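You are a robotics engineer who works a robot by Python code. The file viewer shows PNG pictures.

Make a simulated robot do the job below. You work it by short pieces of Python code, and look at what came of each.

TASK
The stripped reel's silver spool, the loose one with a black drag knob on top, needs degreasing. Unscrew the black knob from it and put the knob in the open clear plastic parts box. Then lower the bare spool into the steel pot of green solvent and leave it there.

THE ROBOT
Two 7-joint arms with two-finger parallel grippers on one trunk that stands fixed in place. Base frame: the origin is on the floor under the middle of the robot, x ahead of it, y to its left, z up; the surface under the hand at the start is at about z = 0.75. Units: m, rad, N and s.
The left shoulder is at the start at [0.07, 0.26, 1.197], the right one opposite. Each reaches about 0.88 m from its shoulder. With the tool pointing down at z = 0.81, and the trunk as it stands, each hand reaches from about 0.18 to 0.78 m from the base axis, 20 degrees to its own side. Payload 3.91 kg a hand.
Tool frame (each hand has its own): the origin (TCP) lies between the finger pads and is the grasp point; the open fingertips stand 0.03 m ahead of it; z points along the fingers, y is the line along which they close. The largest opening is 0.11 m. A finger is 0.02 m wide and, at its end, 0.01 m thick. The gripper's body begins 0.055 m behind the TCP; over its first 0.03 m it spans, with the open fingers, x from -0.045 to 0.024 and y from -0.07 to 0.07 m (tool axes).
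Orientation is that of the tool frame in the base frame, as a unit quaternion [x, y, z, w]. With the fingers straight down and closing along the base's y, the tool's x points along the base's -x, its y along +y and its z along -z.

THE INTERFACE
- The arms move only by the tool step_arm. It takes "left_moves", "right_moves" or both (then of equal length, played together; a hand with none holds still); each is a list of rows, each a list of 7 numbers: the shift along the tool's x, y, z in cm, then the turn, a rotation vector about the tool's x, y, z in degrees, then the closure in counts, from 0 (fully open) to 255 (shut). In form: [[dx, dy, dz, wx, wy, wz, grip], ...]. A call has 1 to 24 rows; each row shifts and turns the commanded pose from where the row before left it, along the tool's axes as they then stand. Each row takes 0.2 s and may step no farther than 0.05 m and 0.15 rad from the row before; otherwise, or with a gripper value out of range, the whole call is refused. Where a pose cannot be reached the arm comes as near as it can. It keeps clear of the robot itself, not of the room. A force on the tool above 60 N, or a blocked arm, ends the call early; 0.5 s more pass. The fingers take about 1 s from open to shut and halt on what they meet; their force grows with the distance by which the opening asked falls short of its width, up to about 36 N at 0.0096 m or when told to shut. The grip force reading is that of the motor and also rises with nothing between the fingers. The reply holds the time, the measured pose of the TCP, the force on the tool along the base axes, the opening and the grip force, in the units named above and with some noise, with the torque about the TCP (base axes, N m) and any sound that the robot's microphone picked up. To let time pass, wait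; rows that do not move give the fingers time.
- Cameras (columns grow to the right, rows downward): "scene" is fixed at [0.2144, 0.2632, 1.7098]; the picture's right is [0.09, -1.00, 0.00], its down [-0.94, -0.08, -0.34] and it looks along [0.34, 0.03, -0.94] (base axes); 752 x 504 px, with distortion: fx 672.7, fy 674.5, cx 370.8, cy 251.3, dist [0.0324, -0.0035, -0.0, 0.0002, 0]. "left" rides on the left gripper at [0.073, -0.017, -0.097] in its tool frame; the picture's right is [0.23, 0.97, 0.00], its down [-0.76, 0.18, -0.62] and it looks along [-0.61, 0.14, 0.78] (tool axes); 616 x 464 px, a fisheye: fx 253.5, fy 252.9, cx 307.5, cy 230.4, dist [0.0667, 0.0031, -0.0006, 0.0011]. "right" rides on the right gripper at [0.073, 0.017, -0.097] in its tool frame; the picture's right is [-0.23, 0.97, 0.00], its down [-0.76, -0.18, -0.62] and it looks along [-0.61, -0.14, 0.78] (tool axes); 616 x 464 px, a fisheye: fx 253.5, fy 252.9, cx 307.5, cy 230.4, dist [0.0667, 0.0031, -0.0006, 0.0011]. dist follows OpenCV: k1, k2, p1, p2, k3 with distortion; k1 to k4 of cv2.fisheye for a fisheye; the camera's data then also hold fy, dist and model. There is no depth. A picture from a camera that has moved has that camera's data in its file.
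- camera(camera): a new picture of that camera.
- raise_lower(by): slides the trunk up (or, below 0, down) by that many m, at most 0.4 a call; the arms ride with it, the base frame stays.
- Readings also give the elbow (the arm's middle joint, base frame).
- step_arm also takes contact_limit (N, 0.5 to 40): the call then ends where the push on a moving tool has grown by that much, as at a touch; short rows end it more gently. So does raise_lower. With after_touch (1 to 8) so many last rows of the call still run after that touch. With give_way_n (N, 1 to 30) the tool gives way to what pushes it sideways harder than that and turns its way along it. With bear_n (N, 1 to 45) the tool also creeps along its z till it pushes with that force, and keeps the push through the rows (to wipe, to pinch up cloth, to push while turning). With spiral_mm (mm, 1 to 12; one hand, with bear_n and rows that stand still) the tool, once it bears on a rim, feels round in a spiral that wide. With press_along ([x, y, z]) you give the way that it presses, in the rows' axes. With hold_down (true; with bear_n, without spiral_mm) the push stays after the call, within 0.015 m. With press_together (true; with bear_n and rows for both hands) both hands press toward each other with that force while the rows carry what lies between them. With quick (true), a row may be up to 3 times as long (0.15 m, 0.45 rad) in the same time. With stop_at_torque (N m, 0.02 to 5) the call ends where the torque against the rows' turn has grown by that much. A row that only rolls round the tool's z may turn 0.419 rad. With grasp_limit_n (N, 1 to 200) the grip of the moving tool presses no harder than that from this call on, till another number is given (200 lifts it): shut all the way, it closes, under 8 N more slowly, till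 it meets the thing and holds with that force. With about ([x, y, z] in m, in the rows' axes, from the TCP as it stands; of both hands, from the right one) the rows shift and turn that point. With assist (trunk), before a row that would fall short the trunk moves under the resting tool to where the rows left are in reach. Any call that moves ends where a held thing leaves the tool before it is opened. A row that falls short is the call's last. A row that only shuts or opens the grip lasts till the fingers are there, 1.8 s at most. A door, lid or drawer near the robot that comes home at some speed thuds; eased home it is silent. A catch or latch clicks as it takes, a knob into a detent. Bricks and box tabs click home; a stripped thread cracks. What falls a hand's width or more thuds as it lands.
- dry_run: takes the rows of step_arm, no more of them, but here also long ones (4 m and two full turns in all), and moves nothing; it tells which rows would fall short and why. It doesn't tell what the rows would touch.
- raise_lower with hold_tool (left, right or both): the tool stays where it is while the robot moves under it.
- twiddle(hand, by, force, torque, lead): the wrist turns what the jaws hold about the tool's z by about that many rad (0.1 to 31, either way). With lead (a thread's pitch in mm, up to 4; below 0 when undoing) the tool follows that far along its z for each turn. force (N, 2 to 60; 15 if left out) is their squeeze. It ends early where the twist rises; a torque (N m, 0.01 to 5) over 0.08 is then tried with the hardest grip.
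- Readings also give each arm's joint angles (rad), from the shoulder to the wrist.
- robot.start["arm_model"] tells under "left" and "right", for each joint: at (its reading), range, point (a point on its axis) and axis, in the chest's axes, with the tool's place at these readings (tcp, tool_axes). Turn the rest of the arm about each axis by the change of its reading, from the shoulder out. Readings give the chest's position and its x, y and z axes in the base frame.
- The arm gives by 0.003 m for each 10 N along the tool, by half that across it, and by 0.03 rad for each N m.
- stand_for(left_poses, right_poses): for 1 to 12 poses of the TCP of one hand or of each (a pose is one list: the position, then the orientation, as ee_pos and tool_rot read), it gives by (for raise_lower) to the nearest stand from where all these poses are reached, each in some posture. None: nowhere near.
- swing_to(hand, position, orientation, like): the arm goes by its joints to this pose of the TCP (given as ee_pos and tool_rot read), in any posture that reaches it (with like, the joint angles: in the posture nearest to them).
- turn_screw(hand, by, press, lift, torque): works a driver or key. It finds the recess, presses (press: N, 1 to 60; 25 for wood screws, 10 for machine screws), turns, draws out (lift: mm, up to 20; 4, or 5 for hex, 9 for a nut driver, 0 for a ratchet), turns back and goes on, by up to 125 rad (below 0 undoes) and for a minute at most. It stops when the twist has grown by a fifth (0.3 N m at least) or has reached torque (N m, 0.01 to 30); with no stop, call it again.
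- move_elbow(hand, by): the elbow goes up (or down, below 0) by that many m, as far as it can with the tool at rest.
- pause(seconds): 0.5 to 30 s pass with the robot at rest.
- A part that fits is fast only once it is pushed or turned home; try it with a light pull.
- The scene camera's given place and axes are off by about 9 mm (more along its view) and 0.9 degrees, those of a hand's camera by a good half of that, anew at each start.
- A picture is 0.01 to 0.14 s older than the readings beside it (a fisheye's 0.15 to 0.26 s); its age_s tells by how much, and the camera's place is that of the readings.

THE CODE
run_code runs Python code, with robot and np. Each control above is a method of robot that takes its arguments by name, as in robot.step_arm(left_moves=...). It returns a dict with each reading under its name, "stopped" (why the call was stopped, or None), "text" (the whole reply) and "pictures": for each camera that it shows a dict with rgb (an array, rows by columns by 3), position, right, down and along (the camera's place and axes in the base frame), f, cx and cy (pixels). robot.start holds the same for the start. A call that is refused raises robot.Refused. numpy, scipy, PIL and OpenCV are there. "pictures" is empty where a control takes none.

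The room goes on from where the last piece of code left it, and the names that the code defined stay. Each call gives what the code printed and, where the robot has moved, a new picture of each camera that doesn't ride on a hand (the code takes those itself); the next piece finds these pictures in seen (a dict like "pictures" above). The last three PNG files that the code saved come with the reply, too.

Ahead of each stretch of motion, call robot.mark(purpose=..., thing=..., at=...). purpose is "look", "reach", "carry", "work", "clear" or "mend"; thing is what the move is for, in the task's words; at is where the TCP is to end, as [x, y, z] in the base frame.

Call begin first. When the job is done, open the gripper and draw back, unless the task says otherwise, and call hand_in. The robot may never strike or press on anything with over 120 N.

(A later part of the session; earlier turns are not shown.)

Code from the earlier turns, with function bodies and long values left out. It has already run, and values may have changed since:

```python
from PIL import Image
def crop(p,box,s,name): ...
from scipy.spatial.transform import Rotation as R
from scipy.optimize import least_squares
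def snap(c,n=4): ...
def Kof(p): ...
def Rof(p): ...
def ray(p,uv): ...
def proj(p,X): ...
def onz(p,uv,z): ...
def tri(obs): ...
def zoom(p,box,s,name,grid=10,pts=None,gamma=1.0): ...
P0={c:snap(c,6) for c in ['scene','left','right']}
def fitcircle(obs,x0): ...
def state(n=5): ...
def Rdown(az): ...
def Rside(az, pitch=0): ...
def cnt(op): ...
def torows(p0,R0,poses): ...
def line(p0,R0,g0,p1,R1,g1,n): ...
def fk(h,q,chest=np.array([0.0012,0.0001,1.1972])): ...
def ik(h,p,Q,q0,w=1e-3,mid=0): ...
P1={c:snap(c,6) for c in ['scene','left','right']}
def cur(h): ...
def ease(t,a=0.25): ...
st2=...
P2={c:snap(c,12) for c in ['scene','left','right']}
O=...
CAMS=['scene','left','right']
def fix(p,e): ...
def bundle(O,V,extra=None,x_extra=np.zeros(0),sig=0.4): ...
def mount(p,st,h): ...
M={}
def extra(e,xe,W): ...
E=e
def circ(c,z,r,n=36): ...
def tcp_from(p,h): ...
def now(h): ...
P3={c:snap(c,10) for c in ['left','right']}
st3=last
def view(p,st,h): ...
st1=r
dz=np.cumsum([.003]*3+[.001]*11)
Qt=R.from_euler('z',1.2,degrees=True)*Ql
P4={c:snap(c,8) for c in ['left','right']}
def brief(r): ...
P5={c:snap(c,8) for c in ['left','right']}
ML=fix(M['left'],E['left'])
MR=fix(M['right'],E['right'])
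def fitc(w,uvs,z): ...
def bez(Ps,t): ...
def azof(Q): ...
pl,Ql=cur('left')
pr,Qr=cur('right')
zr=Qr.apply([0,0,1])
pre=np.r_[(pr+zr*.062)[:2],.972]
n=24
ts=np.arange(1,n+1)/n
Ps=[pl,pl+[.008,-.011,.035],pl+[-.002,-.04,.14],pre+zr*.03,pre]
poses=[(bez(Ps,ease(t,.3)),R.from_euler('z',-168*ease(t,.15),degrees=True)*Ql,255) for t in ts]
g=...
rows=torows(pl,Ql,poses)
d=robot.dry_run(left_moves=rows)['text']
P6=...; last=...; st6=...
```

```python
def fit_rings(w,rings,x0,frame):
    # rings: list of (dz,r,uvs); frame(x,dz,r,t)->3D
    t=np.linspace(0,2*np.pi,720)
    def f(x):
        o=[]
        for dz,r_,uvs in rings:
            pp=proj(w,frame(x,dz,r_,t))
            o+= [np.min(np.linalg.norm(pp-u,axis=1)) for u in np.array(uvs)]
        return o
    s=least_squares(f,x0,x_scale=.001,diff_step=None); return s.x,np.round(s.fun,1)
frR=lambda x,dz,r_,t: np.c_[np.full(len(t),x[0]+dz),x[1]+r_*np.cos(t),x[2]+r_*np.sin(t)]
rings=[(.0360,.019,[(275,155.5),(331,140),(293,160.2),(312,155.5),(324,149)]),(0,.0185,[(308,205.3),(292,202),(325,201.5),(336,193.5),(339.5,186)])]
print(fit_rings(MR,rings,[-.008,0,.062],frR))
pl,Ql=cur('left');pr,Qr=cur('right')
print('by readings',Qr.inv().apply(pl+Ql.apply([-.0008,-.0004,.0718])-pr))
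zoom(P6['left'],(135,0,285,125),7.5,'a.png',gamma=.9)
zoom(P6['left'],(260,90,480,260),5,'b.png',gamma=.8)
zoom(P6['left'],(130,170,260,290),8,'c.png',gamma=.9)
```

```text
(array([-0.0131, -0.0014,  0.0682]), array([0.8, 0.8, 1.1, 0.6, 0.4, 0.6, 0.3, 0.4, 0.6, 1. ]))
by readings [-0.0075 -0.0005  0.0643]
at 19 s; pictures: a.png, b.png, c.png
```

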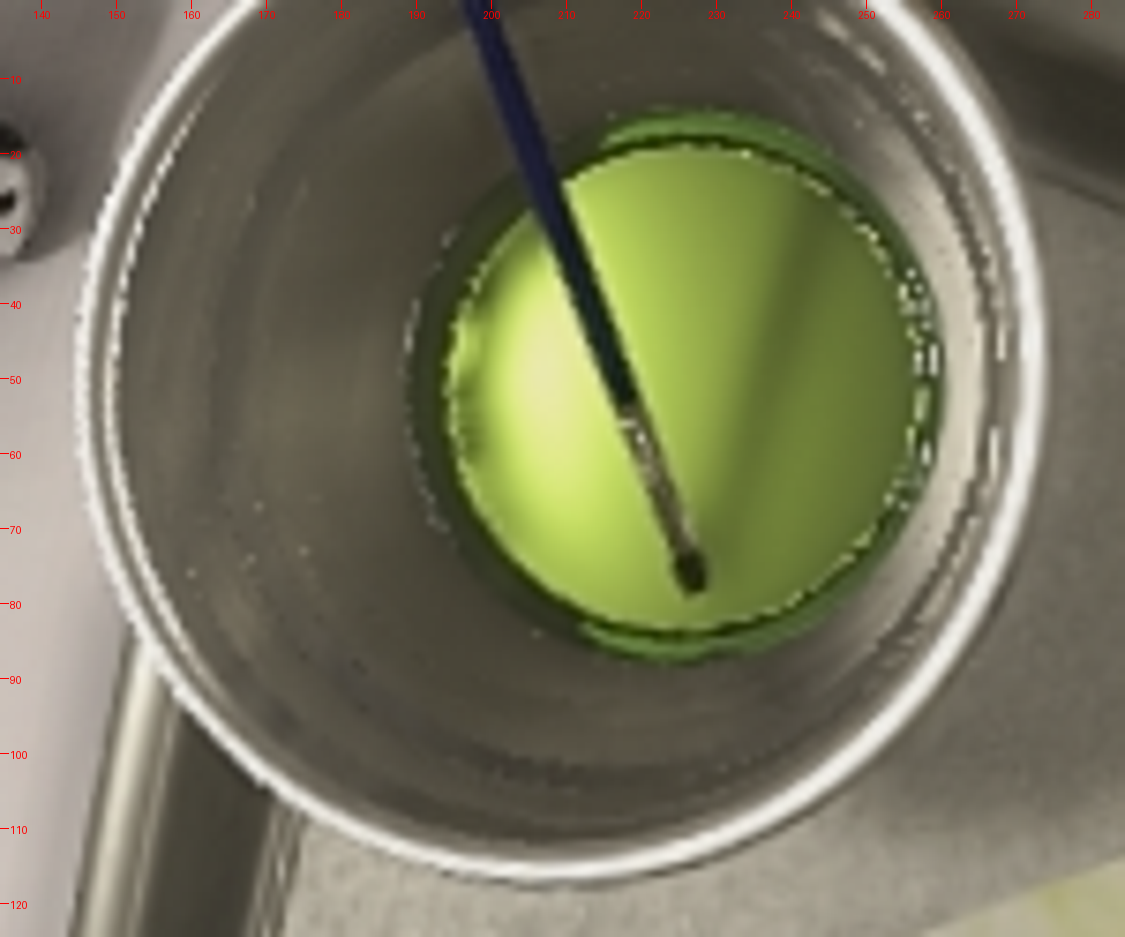

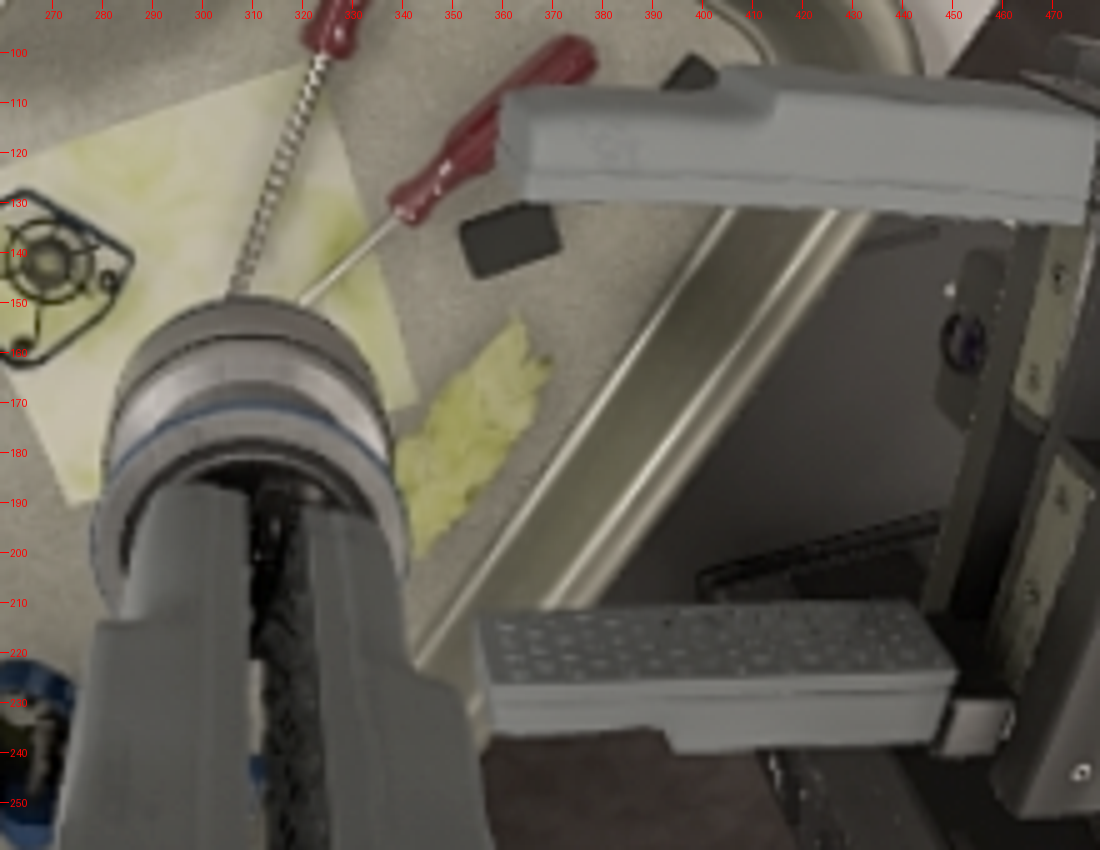

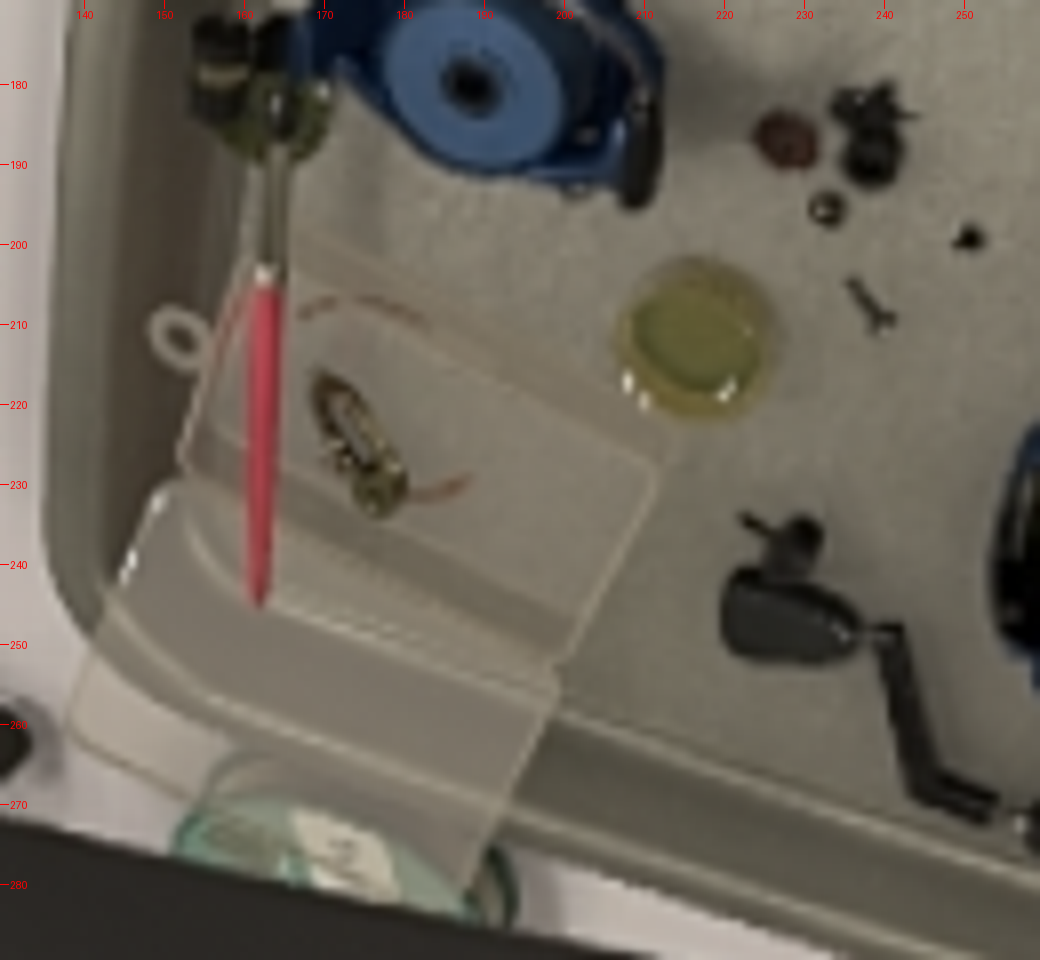

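```python
def avgview(p,st,h):
    q=view(p,st,h); o=dict(p)
    for k in ['position','right','down','along']: o[k]=(p[k]+q[k])/2
    return o
V={'S0':('scene',P0['scene'])}
for nm,P_,st in [('0',P0,robot.start),('1',P1,st1),('2',P2,st2)]:
    V['L'+nm]=('left',avgview(P_['left'],st,'left')); V['R'+nm]=('right',avgview(P_['right'],st,'right'))
V['L3']=('left',avgview(P3['left'],st3,'left')); V['L6']=('left',avgview(P6['left'],st6,'left'))
O['rotor'].update(L3=(329.2,89.5),L6=(188.2,180)); O['gear'].update(L3=(251,69),L6=(227.6,186.8)); O['bearing'].update(L3=(236.8,51.3),L6=(232.8,195.5))
O['screw'].update(L3=(199.5,56.5),L6=(250.5,199)); O['pap1'].update(L3=(165.5,93.5),L6=(274,191)); O['blk1'].update(L6=(361.5,137.3)); O['hub'].update(L6=(269,142)); O['ylid'].update(L6=(216.3,213.3)); O['pap2'].update(L6=(245,127.5))
FX=[(1,.0688,(364,130)),(1,-.0688,(357,226)),(-1,-.0688,(354.5,212))]
def extra2(e,xe,W):
    mr=fix(M['right'],e['right']); Q=Rof(W['R2'])@Rof(mr).T; p=W['R2']['position']-Q@mr['position']
    o=[(proj(W['L6'],p+Q@np.array([s*(.01+xe[0]),op/2+np.sign(op)*xe[1],.03+xe[2]]))-uv)/.7 for s,op,uv in FX]
    return np.r_[extra(e,xe,W),np.ravel(o)]
import inspect
src='''
def bundle(O,V,extra=None,x_extra=np.zeros(0),sig=0.35):
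    names=list(O); vn=[v for v in V if v[0]!='S']
    X0=[tri([(fix(V[v][1],E[V[v][0]]),uv) for v,uv in O[k].items()])[0] for k in names]
    ne=len(x_extra)
    x0=np.r_[np.concatenate([E[c] for c in CAMS]),np.zeros(6*len(vn)),x_extra,np.ravel(X0)]
    pri=np.r_[[.005,.005,.008],[.009]*3,([.003]*3+[.005]*3)*2,([.0008]*3+[.0015]*3)*len(vn)]
    m=len(pri)
    def unpack(x):
        e={c:x[6*i:6*i+6] for i,c in enumerate(CAMS)}
        ev={v:x[18+6*i:24+6*i] for i,v in enumerate(vn)}
        return e,{v:fix(V[v][1],e[V[v][0]]+ev.get(v,0)) for v in V},x[m:m+ne],x[m+ne:].reshape(-1,3)
    idx={v:[i for i,k in enumerate(names) if v in O[k]] for v in V}
    uvs={v:np.array([O[names[i]][v] for i in idx[v]]) for v in V}
    def f(x):
        e,W,xe,X=unpack(x)
        res=[((proj(W[v],X[idx[v]])-uvs[v])/sig).ravel() for v in V if idx[v]]
        res=np.concatenate(res); res=res/(1+(res/1.5)**2)**.25
        return np.r_[res,x[:m]/pri,extra(e,xe,W) if extra else []]
    s=least_squares(f,x0,x_scale=.001,max_nfev=40)
    sd=np.sqrt(np.diag(np.linalg.pinv(s.jac.T@s.jac)))
    e,W,xe,X=unpack(s.x)
    return e,W,xe,dict(zip(names,X)),sd,dict(zip(names,sd[m+ne:].reshape(-1,3)))
'''
exec(src)
e,W,xe,X,sd,sX=bundle(O,V,extra2,np.zeros(3)); E=e
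print(e,sd[:18].reshape(3,6),xe,extra2(e,xe,W))
for k in O: print(k,X[k],sX[k],{v:tuple(np.round(proj(W[v],X[k])-uv,1).tolist()) for v,uv in O[k].items()})
ML=fix(M['left'],E['left']); MR=fix(M['right'],E['right'])
def toolof(w,m): Q=R.from_matrix(Rof(w)@Rof(m).T); return w['position']-Q.apply(m['position']),Q
a,A=toolof(W['L6'],ML); b,B=toolof(W['R2'],MR)
print(a,b,'spool base in right',B.inv().apply(a+A.apply([-.0008,-.0004,.0718])-b))
print(fit_rings(MR,rings,[-.008,0,.062],frR))
print('lip in tool',fitc(ML,[(277.5,198),(342.3,199),(309,169.3),(290,176),(330,177),(280,210)],.035))
```

```text
{'scene': array([-0.0013, -0.0032,  0.0075,  0.0108,  0.0004,  0.0021]), 'left': array([-0.0019, -0.0032,  0.0027,  0.0102, -0.0012,  0.0002]), 'right': array([-0.0033, -0.006 , -0.0016, -0.0043,  0.0022,  0.0008])} [[0.0036 0.0038 0.0019 0.0039 0.0036 0.0022]
 [0.0003 0.0005 0.0008 0.0019 0.0018 0.0016]
 [0.0004 0.0005 0.0008 0.0022 0.0018 0.0018]] [-0.0008  0.0007 -0.0007] [ 0.4584 -0.3104 -1.4159 -0.0068 -0.6621  1.3653  0.7964 -0.5006 -0.2844 -0.0943  0.1555  0.3172 -0.0916 -0.4024  0.22   -0.0785 -1.557   0.3016 -1.1931
 -0.1548  1.4045 -0.9375 -0.7596  0.7049 -0.9643 -0.8859 -0.8058  1.2574  0.1312 -0.1971 -0.0708]
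rotor [0.4455 0.4912 0.7757] [0.0005 0.0005 0.001 ] {'L2': (0.1, 0.2), 'S0': (0.3, 0.5), 'L0': (0.2, 0.1), 'R0': (-0.0, -0.0), 'L1': (0.1, 0.1), 'R2': (-0.1, 0.0), 'L3': (0.1, 0.0), 'L6': (0.3, 0.4)}
gear [0.4088 0.4554 0.7532] [0.0005 0.0005 0.001 ] {'L2': (-0.1, 0.0), 'S0': (0.2, 0.1), 'L0': (0.2, 0.2), 'R0': (0.1, -0.2), 'L1': (0.1, 0.1), 'R2': (0.2, -0.1), 'L3': (0.2, 0.0), 'L6': (0.3, 0.1)}
bearing [0.3935 0.4546 0.7531] [0.0005 0.0005 0.001 ] {'L2': (-0.1, -0.0), 'S0': (0.0, 0.1), 'L0': (0.2, 0.2), 'L1': (0.1, -0.0), 'R2': (0.4, -0.2), 'L3': (0.0, -0.0), 'L6': (0.4, 0.0)}
screw [0.3803 0.4323 0.7539] [0.0005 0.0005 0.001 ] {'L2': (0.4, -0.5), 'S0': (0.2, 0.2), 'L0': (-0.1, -0.0), 'L1': (-0.1, 0.1), 'R2': (0.1, -0.4), 'L3': (-0.2, 0.1), 'L6': (0.2, -0.1)}
hub [0.4509 0.3741 0.76  ] [0.0005 0.0005 0.001 ] {'S0': (0.1, 0.2), 'R0': (-0.3, 0.3), 'L1': (-0.1, 0.1), 'R1': (0.1, -0.1), 'R2': (-0.0, 0.1), 'L6': (-0.7, 0.0)}
blk1 [0.4228 0.263  0.755 ] [0.0005 0.0005 0.0009] {'L1': (-0.2, -0.7), 'S0': (-0.2, -0.1), 'L0': (-0.0, -0.5), 'R0': (0.2, 0.2), 'R1': (-0.1, 0.1), 'L2': (-0.3, 0.0), 'L6': (-0.3, -1.9)}
blk2 [0.4424 0.2163 0.7566] [0.0005 0.0005 0.0009] {'L1': (-0.1, -0.3), 'S0': (-0.0, -0.5), 'L0': (-0.5, -0.2), 'R0': (-0.0, -0.1), 'R1': (0.1, -0.1), 'L2': (0.4, -0.0)}
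ylid [0.3791 0.4878 0.763 ] [0.0006 0.0006 0.0013] {'L1': (0.0, 0.1), 'S0': (-0.0, -0.1), 'L0': (0.2, 0.1), 'L6': (0.5, 0.1)}
leader [0.2647 0.663  0.7669] [0.001  0.0013 0.0019] {'L1': (0.0, -0.0), 'S0': (-0.4, -0.8), 'L0': (-0.4, -0.1), 'R2': (-0.6, 0.5)}
hooks [0.6763 0.2177 0.7665] [0.0015 0.0007 0.0019] {'S0': (0.4, 0.1), 'R0': (0.2, 0.6), 'R2': (-0.2, 0.0)}
jar [0.7351 0.1699 0.8131] [0.0023 0.0008 0.0033] {'S0': (-0.1, 0.2), 'R0': (-0.1, 0.3)}
pap1 [0.3827 0.3947 0.7528] [0.0005 0.0005 0.0009] {'L1': (0.2, -0.0), 'S0': (-0.5, -0.1), 'L2': (-0.1, -0.0), 'R2': (0.2, -0.0), 'L3': (-0.2, -0.0), 'L6': (0.2, -1.3)}
pap2 [0.4764 0.3977 0.7515] [0.0005 0.0006 0.0011] {'L1': (-0.1, -0.0), 'L0': (-0.3, 0.1), 'R2': (0.2, 0.3), 'L6': (-0.7, 0.5)}
cloth1 [0.8207 0.0496 0.7523] [0.002  0.001  0.0019] {'S0': (-0.1, -0.4), 'R0': (0.0, -0.2), 'R1': (-0.1, 0.0), 'L0': (0.1, -1.2), 'L1': (-0.2, 0.0)}
cloth2 [ 0.7182 -0.078   0.7499] [0.002  0.0018 0.0024] {'R0': (-0.4, -0.4), 'R1': (0.1, 0.1), 'L0': (0.1, 0.0), 'L1': (0.0, 0.1)}
[0.4555 0.3192 0.9693] [0.44   0.2593 0.908 ] spool base in right [-0.0101 -0.0007  0.0628]
(array([-0.014 , -0.0015,  0.0696]), array([0.9, 0.7, 1.2, 0.6, 0.4, 0.6, 0.3, 0.4, 0.6, 1. ]))
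lip in tool [-0.001  -0.0002  0.0191]
at 19 s; pictures: none, as the robot has not moved
```

```python
pl,Ql=cur('left');pr,Qr=cur('right')
tgt=pl+Qr.apply([.0012,.0009,-.049]); n=16
LRw=torows(pl,Ql,[(pl+(tgt-pl)*ease(t),R.from_euler('z',-112*ease(t,.15),degrees=True)*Ql,255) for t in np.arange(1,n+1)/n])
RRw=[[0,0,0,0,0,0,cnt(.07-.02*ease(t))] for t in np.arange(1,n+1)/n]
d=robot.dry_run(left_moves=LRw,right_moves=RRw)['text'];print(d)
print(robot.dry_run(left_moves=LRw+[[0,0,0,0,0,-40,255]]*8)['text'])
if d.startswith('every'):
    robot.mark(purpose="carry",thing="silver spool, into the right hand",at=[float(v) for v in tgt])
    last=robot.step_arm(left_moves=LRw,right_moves=RRw); brief(last); print(last['left_joint angles'])
    P7={c:snap(c,8) for c in ['left','right']}; st7=last
    zoom(P7['left'],(0,0,616,464),2,'a.png',50,gamma=.8)
    zoom(P7['right'],(220,110,410,290),6,'b.png',gamma=.8)
    pl,Ql=cur('left');pr,Qr=cur('right')
    print('by readings',Qr.inv().apply(pl+Ql.apply([-.0008,-.0004,.0718])-pr),Qr.inv().apply(Ql.apply([0,0,1])))
```

```text
every row is in reach
every row is in reach
t 22.2 stopped None
left [0.4433, 0.2723, 0.9732] [-0.311, 0.95, -0.002, -0.002] [-0.8, -0.6, -0.3] [-0.01, -0.03, 0.01] 0.0047 36.3
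right [0.4393, 0.2591, 0.9077] [0.563, 0.433, 0.557, -0.43] [-0.6, 0.8, -0.6] [0.05, 0.03, -0.01] 0.0497 0.1
["left joints allow a turn about the tool's z of: [0.175, -5.76]", "right joints allow a turn about the tool's z of: [2.967, -1.571]"]
[-0.602, 2.55, 0.883, 2.084, -1.131, 0.637, -2.719]
by readings [-0.0062  0.0012  0.0138] [-1.      0.0006  0.0038]
at 22 s; pictures: scene, a.png, b.png
```

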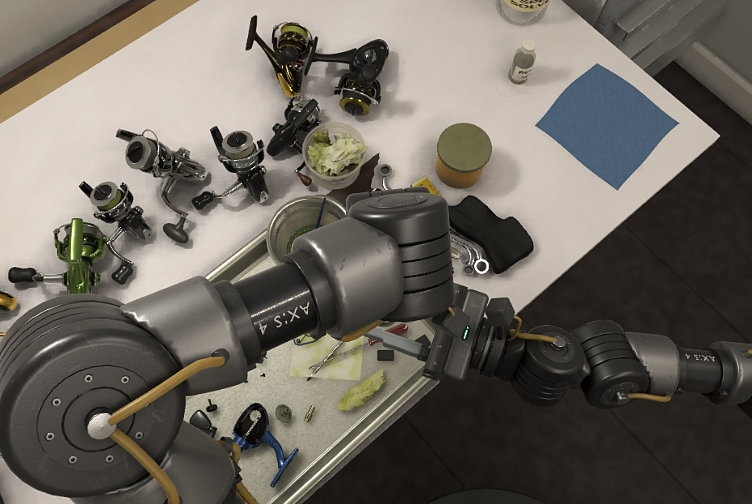

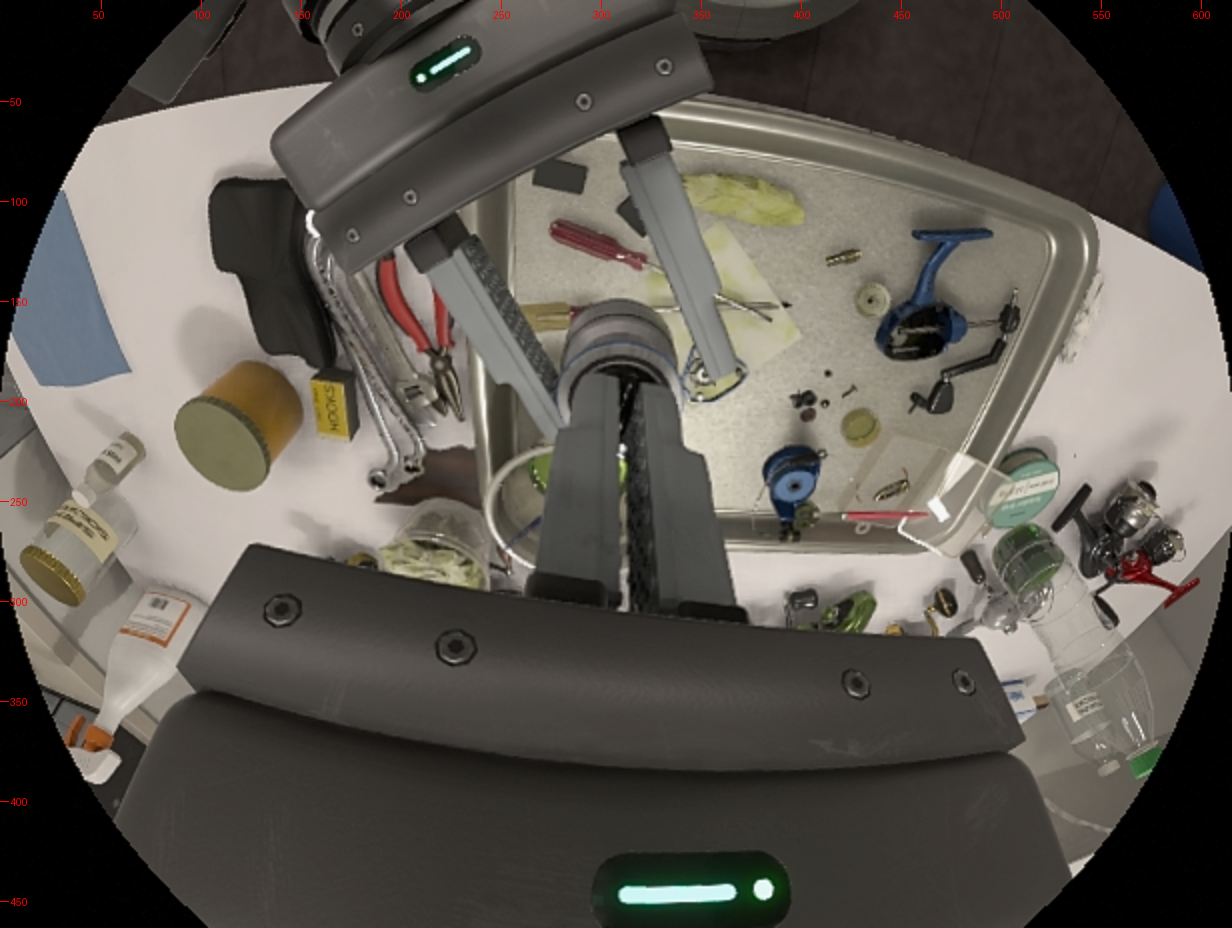

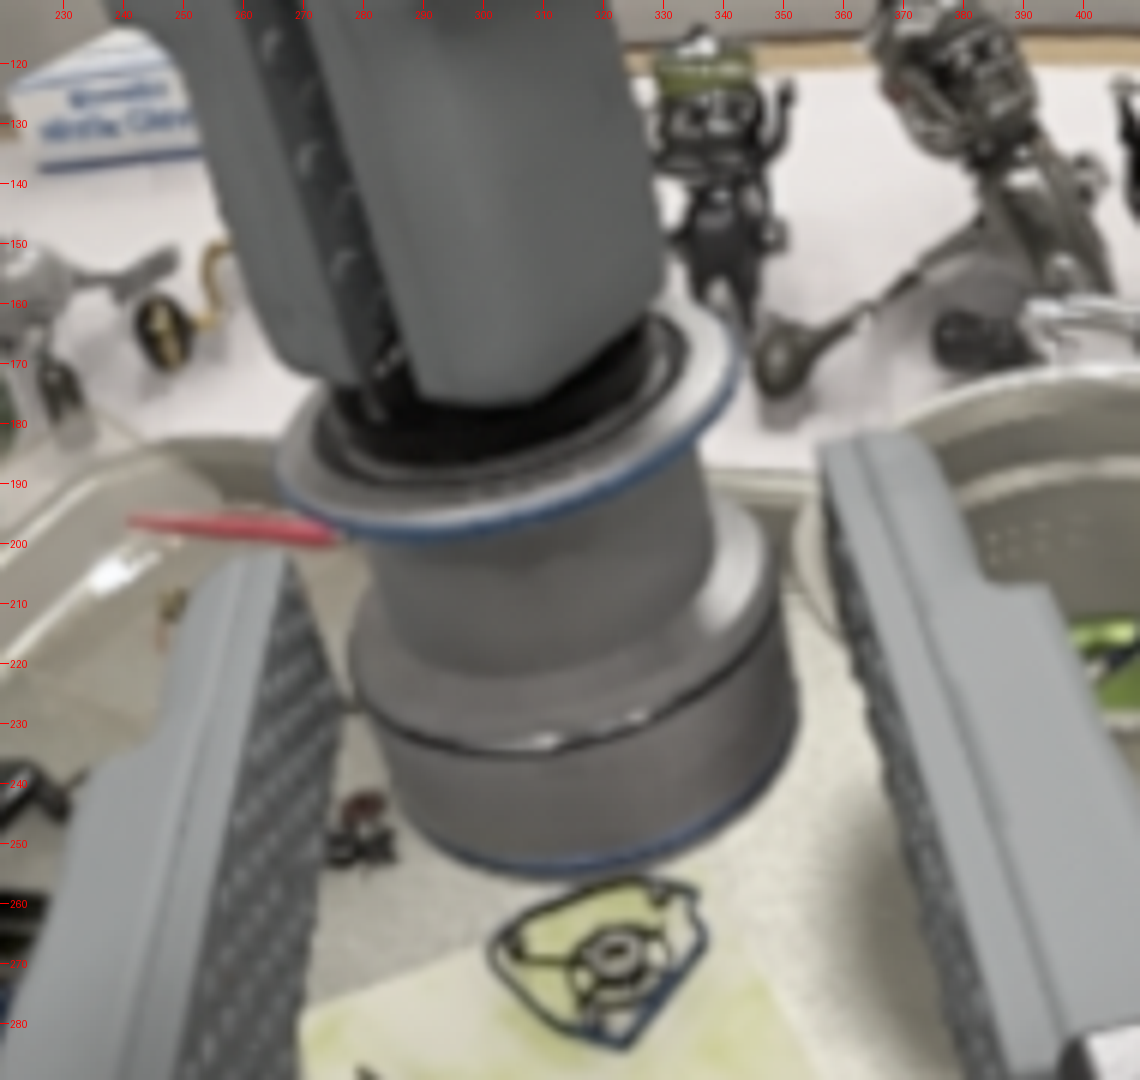

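```python
rings7=[(.0360,.019,[(265,187),(342.7,169),(291,200),(315,195),(333,184),(272,196)]),(0,.0185,[(311,255.5),(294,251.5),(332,251),(347,240),(352.5,228)])]
print(fit_rings(MR,rings7,[-.008,0,.015],frR))
for x in [-.006,-.009,-.012]:
    def onx(w,u,x): d=ray(w,u); return w['position']+d*(x-w['position'][0])/d[0]
    for dz,r_,uvs in rings7+[(.015,0,[(277.5,220),(349.5,208),(305,235),(287,232),(327,229.5),(342,219.5)])]:
        pp=np.array([onx(MR,u,x+dz)[1:] for u in uvs]); s=least_squares(lambda v:np.linalg.norm(pp-v[:2],axis=1)-v[2],[0,.015,.019]); print(x,dz,s.x)
print(onx(MR,(267,202),.0092),onx(MR,(355.7,184),.0092),onx(MR,(277,226),-.0092))
```

```text
(array([-0.0104,  0.0005,  0.0164]), array([1.1, 0.6, 1.3, 1. , 0.7, 0.2, 0.8, 0.2, 0.9, 0.4, 1.6]))
-0.006 0.036 [0.0014 0.0071 0.0177]
-0.006 0 [0.001  0.0128 0.0187]
-0.006 0.015 [0.0012 0.0109 0.0185]
-0.009 0.036 [0.0006 0.0132 0.0187]
-0.009 0 [0.0006 0.0165 0.0193]
-0.009 0.015 [0.0006 0.0154 0.0193]
-0.012 0.036 [-0.0002  0.0194  0.0198]
-0.012 0 [0.0001 0.0203 0.02  ]
-0.012 0.015 [0.     0.0199 0.02  ]
[ 0.0092 -0.0252  0.0281] [0.0092 0.026  0.0286] [-0.0092 -0.0249  0.0285]
at 22 s; pictures: none, as the robot has not moved
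```

```python
robot.mark(purpose="reach",thing="silver spool",at=[float(v) for v in pr])
last=robot.step_arm(right_moves=[[0,0,0,0,0,0,cnt(o)] for o in [.044,.038,.032,0,0,0]]); brief(last)
def look(tag=None):
    Pn={c:snap(c,6) for c in ['left','right']}
    zoom(Pn['left'],(240,120,380,250),7,'a.png',gamma=.6)
    zoom(Pn['right'],(230,120,390,270),6.5,'b.png',gamma=.6)
    return Pn
P8=look(); st8=last
```

```text
t 24.2 stopped None
left [0.4434, 0.2727, 0.9729] [-0.312, 0.95, -0.002, -0.002] [-0.1, 0.3, -0.8] [0.0, 0.09, -0.01] 0.0047 36.3
right [0.4398, 0.2596, 0.9075] [0.563, 0.433, 0.557, -0.43] [0.9, -0.2, 0.0] [0.02, -0.02, -0.01] 0.037 35.0
["right joints allow a turn about the tool's z of: [2.967, -1.571]"]
at 24 s; pictures: scene, a.png, b.png
```

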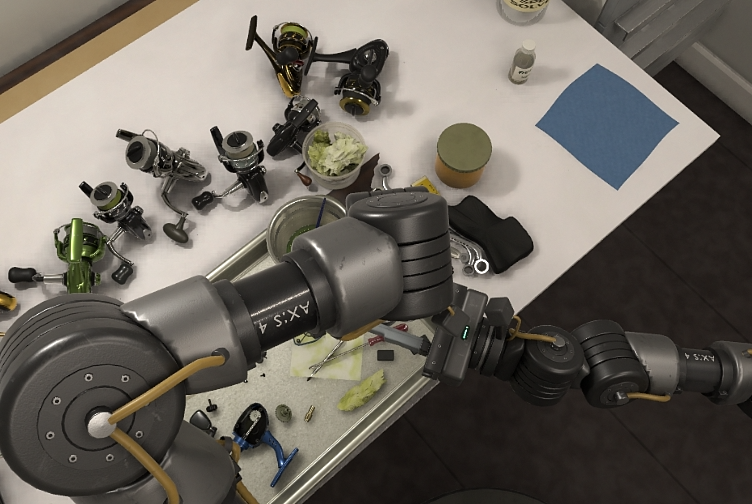

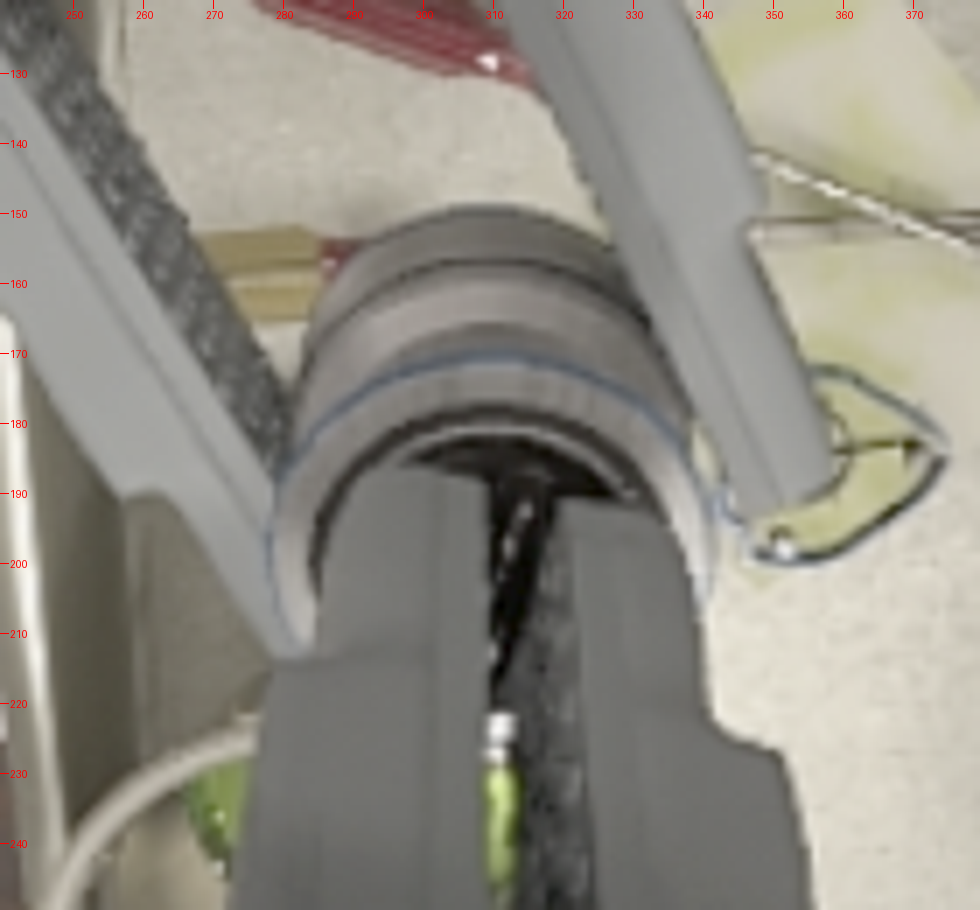

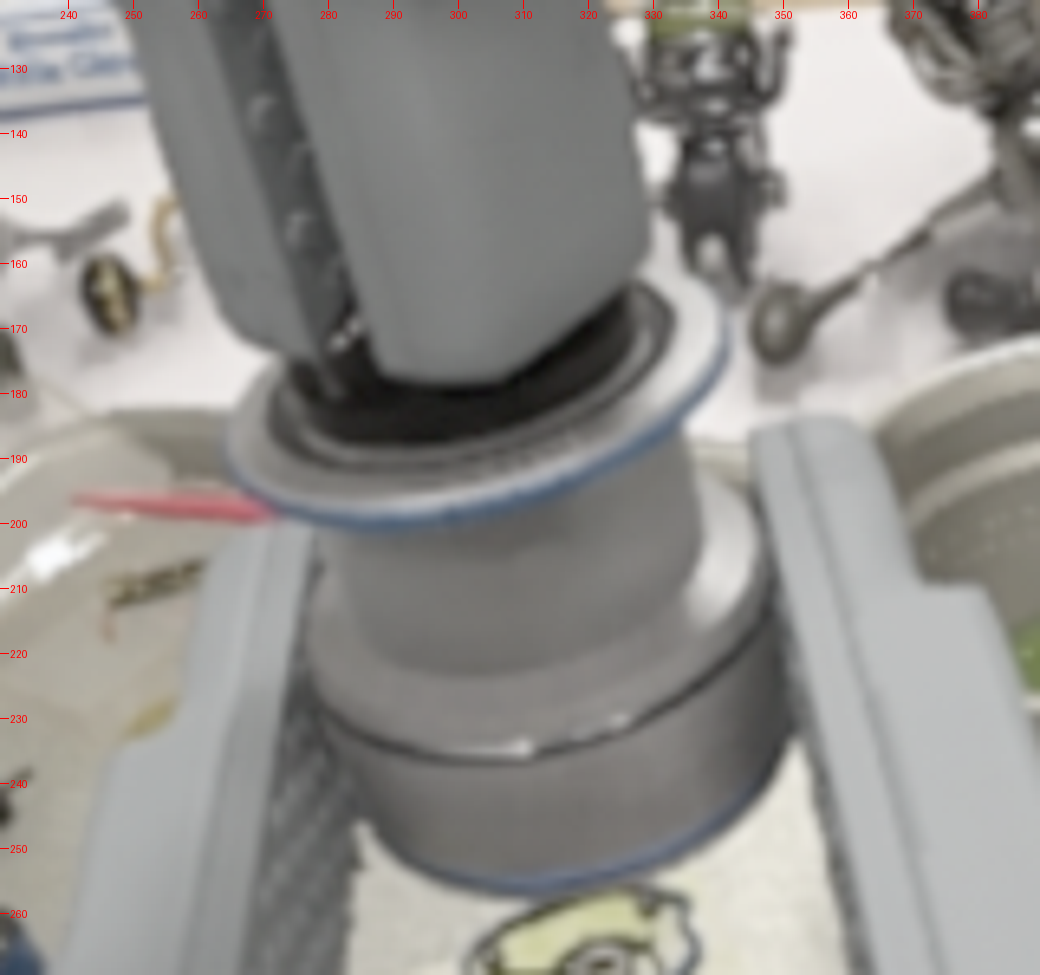

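```python
pl,Ql=cur('left')
robot.mark(purpose="work",thing="black drag knob",at=[float(v) for v in pl+[0,0,.003]])
angs=[3,5,7]+[8.4]*10
rows=[[0,0,-.15*a/360,0,0,-a,255] for a in angs]
last=robot.step_arm(left_moves=rows,stop_at_torque=0.6,about=[-.0008,-.0002,0]); brief(last)
P9=look(); st9=last
```

```text
t 27.4 stopped None
left [0.4448, 0.2726, 0.9735] [0.926, -0.378, 0.002, 0.005] [-3.2, -0.4, 1.1] [0.01, 0.15, 0.0] 0.0047 36.2
right [0.4406, 0.26, 0.9086] [0.564, 0.433, 0.557, -0.43] [3.6, 0.3, 0.8] [-0.04, 0.06, -0.04] 0.037 35.1
["left joints allow a turn about the tool's z of: [1.92, -4.014]"]
at 27 s; pictures: scene, a.png, b.png
```

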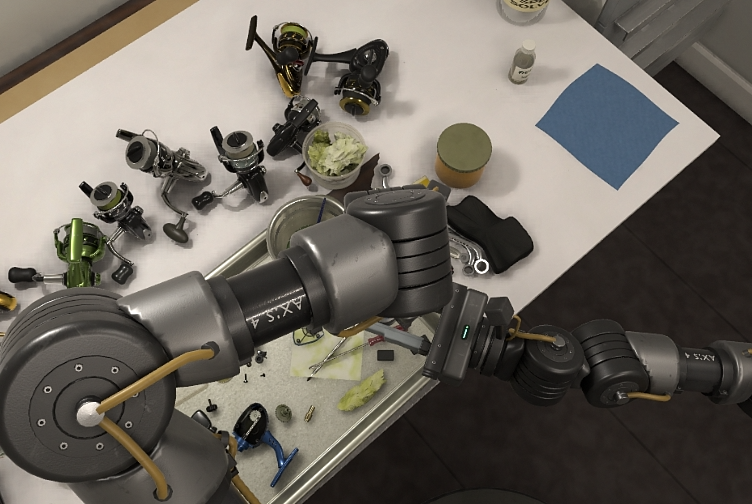

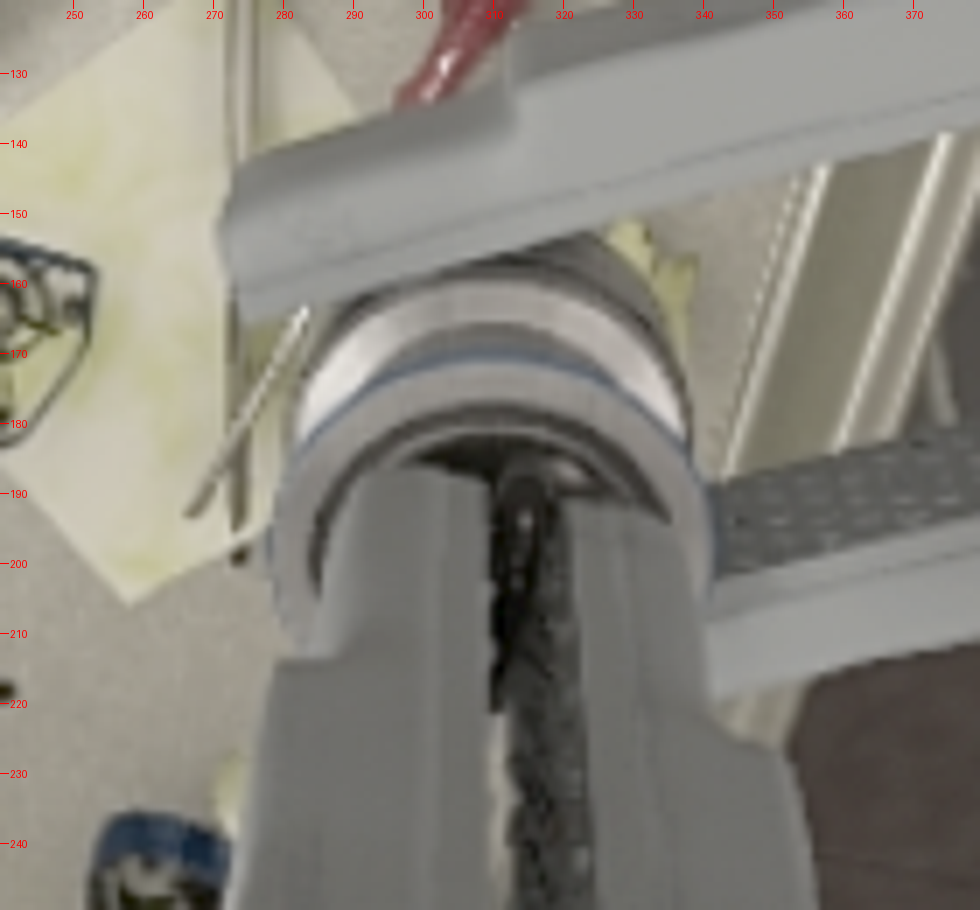

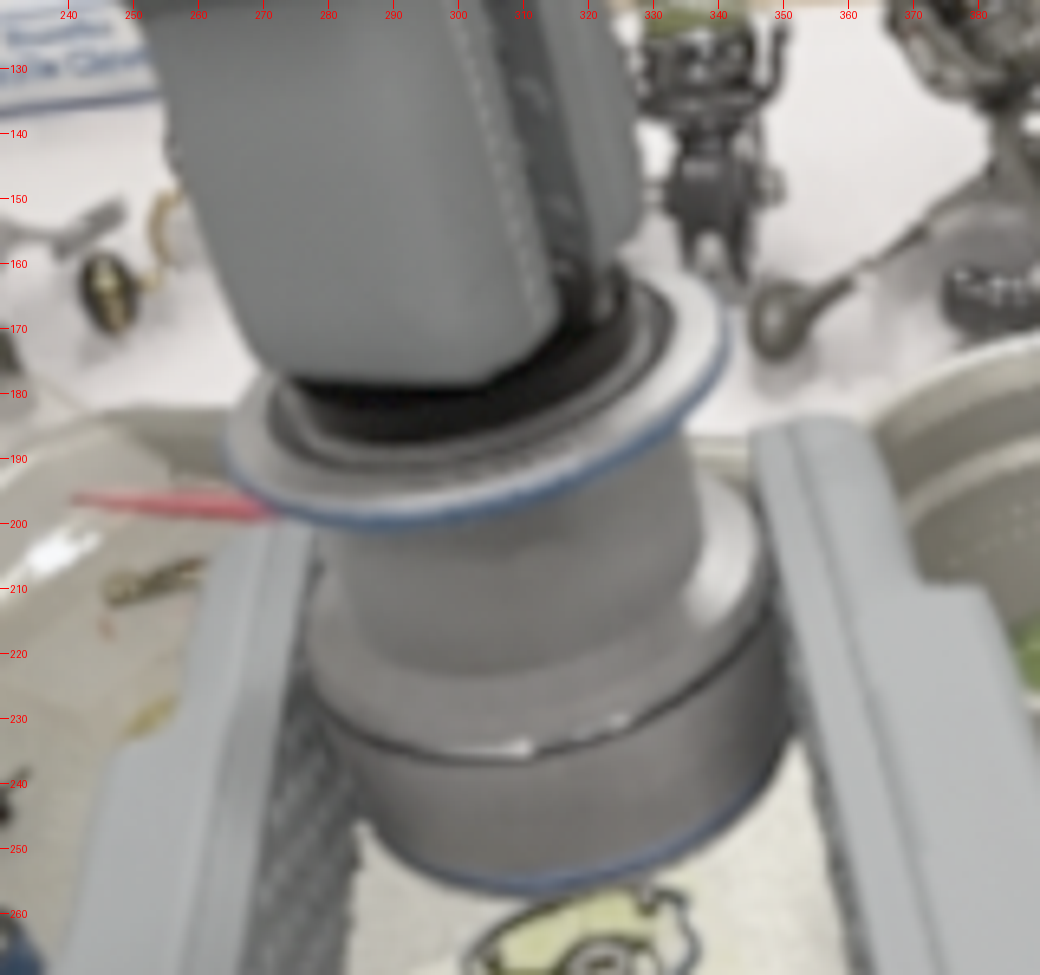

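```python
pl,Ql=cur('left')
c_=Ql.inv().apply([-.0011,.0002,0])*100
rows=[[float(c_[0]),float(c_[1]),-.01,0,0,-8,255]]+[[0,0,-.15*a/360,0,0,-a,255] for a in [14]+[18]*10+[14,8]]+[[0,0,0,0,0,0,255]]*3
try:
    last=robot.step_arm(left_moves=rows,stop_at_torque=0.6); brief(last)
    P10=look(); st10=last
except robot.Refused as ex: print(ex)
```

```text
t 30.9 stopped None
left [0.4425, 0.2734, 0.9746] [0.003, 1.0, -0.002, 0.0] [-3.3, -0.3, 0.4] [-0.03, 0.15, -0.03] 0.0047 36.0
right [0.4403, 0.2601, 0.9108] [0.564, 0.432, 0.558, -0.43] [3.6, 1.4, -0.3] [-0.02, 0.1, -0.01] 0.037 35.6
["left joints allow a turn about the tool's z of: [5.934, 0.0]"]
at 31 s; pictures: scene, a.png, b.png
```

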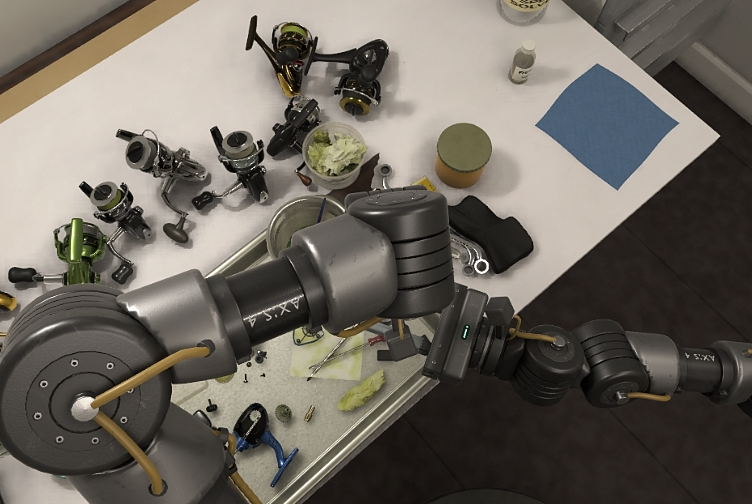

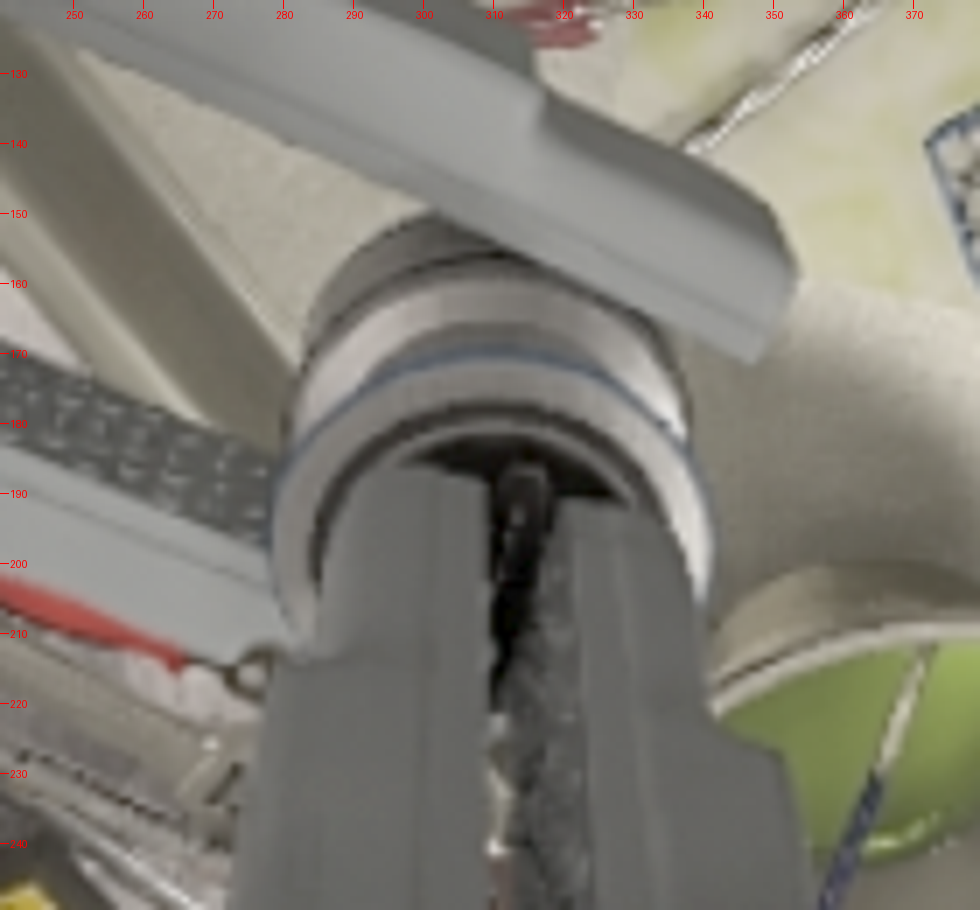

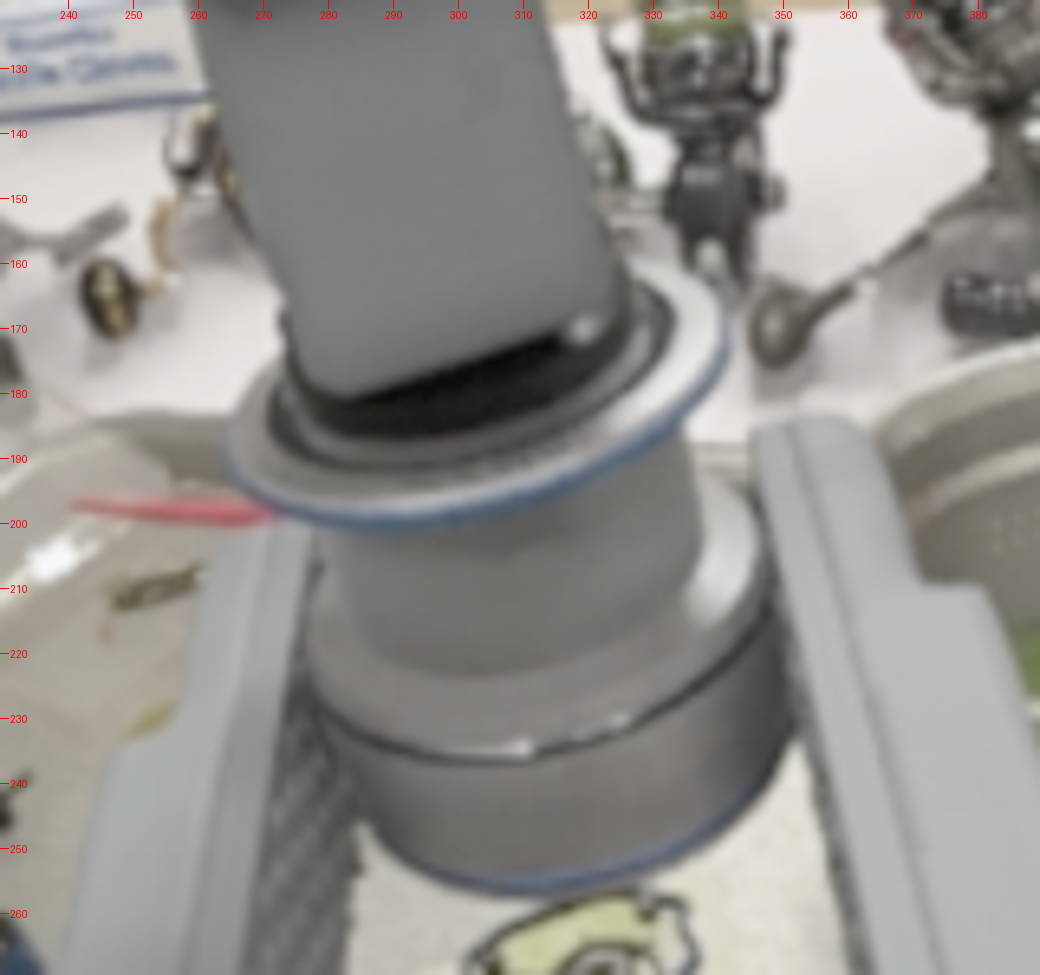

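```python
for nm,Pn in [('8',P8),('9',P9),('10',P10)]:
    a=Pn['right']['rgb'].astype(float).mean(2); print(nm,'R',np.round(a[180:203,288:293].mean(1)).astype(int))
for nm,Pn in [('8',P8),('9',P9),('10',P10)]:
    a=Pn['left']['rgb'].astype(float).mean(2); print(nm,'L',np.round(a[164:186,308:312].mean(1)).astype(int))
ims=[Image.fromarray((255*(Pn['right']['rgb']/255.)**.55).astype('uint8')).crop((258,155,348,205)).resize((900,500),Image.BICUBIC) for Pn in [P8,P10]]
im=Image.new('RGB',(900,1000)); im.paste(ims[0],(0,0)); im.paste(ims[1],(0,500)); im.save('a.png')
for Pn,st in [(P8,st8),(P9,st9),(P10,st10)]:
    print([ (tcp_from(Pn[h],h)[0], fk(h,st[h+'_joint angles'],np.array(st['chest position']))[0]) for h in ['left','right']])
print(last['left_joint angles'])
```

```text
8 R [  4   5   6   8   9   8   8   8  20  42  52  45  47  61  70  84 113 135 118  82  56  53  56]
9 R [  2   2   3   6   8   8   7   6  20  44  51  42  45  57  66  81 111 132 114  79  55  53  55]
10 R [  3   3   6   7   7   7   8  17  33  42  45  38  41  55  65  80 109 130 113  78  54  51  53]
8 L [101 102  56  52  58  58  55  67  95  88  84  83  83  46  18  26  49  79  20   8  10  11]
9 L [109 112  60  56  62  59  58  76 106 103  97  99  93  56  30  34  42  57  19  12   8   6]
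10 L [78 74 52 47 50 44 47 66 81 75 74 71 59 33 18 30 54 52 19 11  5  3]
[(array([0.4433, 0.272 , 0.9732]), array([0.4418, 0.2714, 0.9734])), (array([0.4394, 0.2593, 0.9094]), array([0.4389, 0.2595, 0.91  ]))]
[(array([0.4445, 0.2727, 0.9723]), array([0.4437, 0.2711, 0.9745])), (array([0.4395, 0.2598, 0.9087]), array([0.4397, 0.2594, 0.9099]))]
[(array([0.444 , 0.2707, 0.9744]), array([0.4423, 0.272 , 0.9757])), (array([0.4396, 0.2598, 0.9093]), array([0.4395, 0.2595, 0.9104]))]
[-0.675, 2.508, 1.016, 2.073, -1.257, 0.621, 2.904]
at 31 s; pictures: a.png
```

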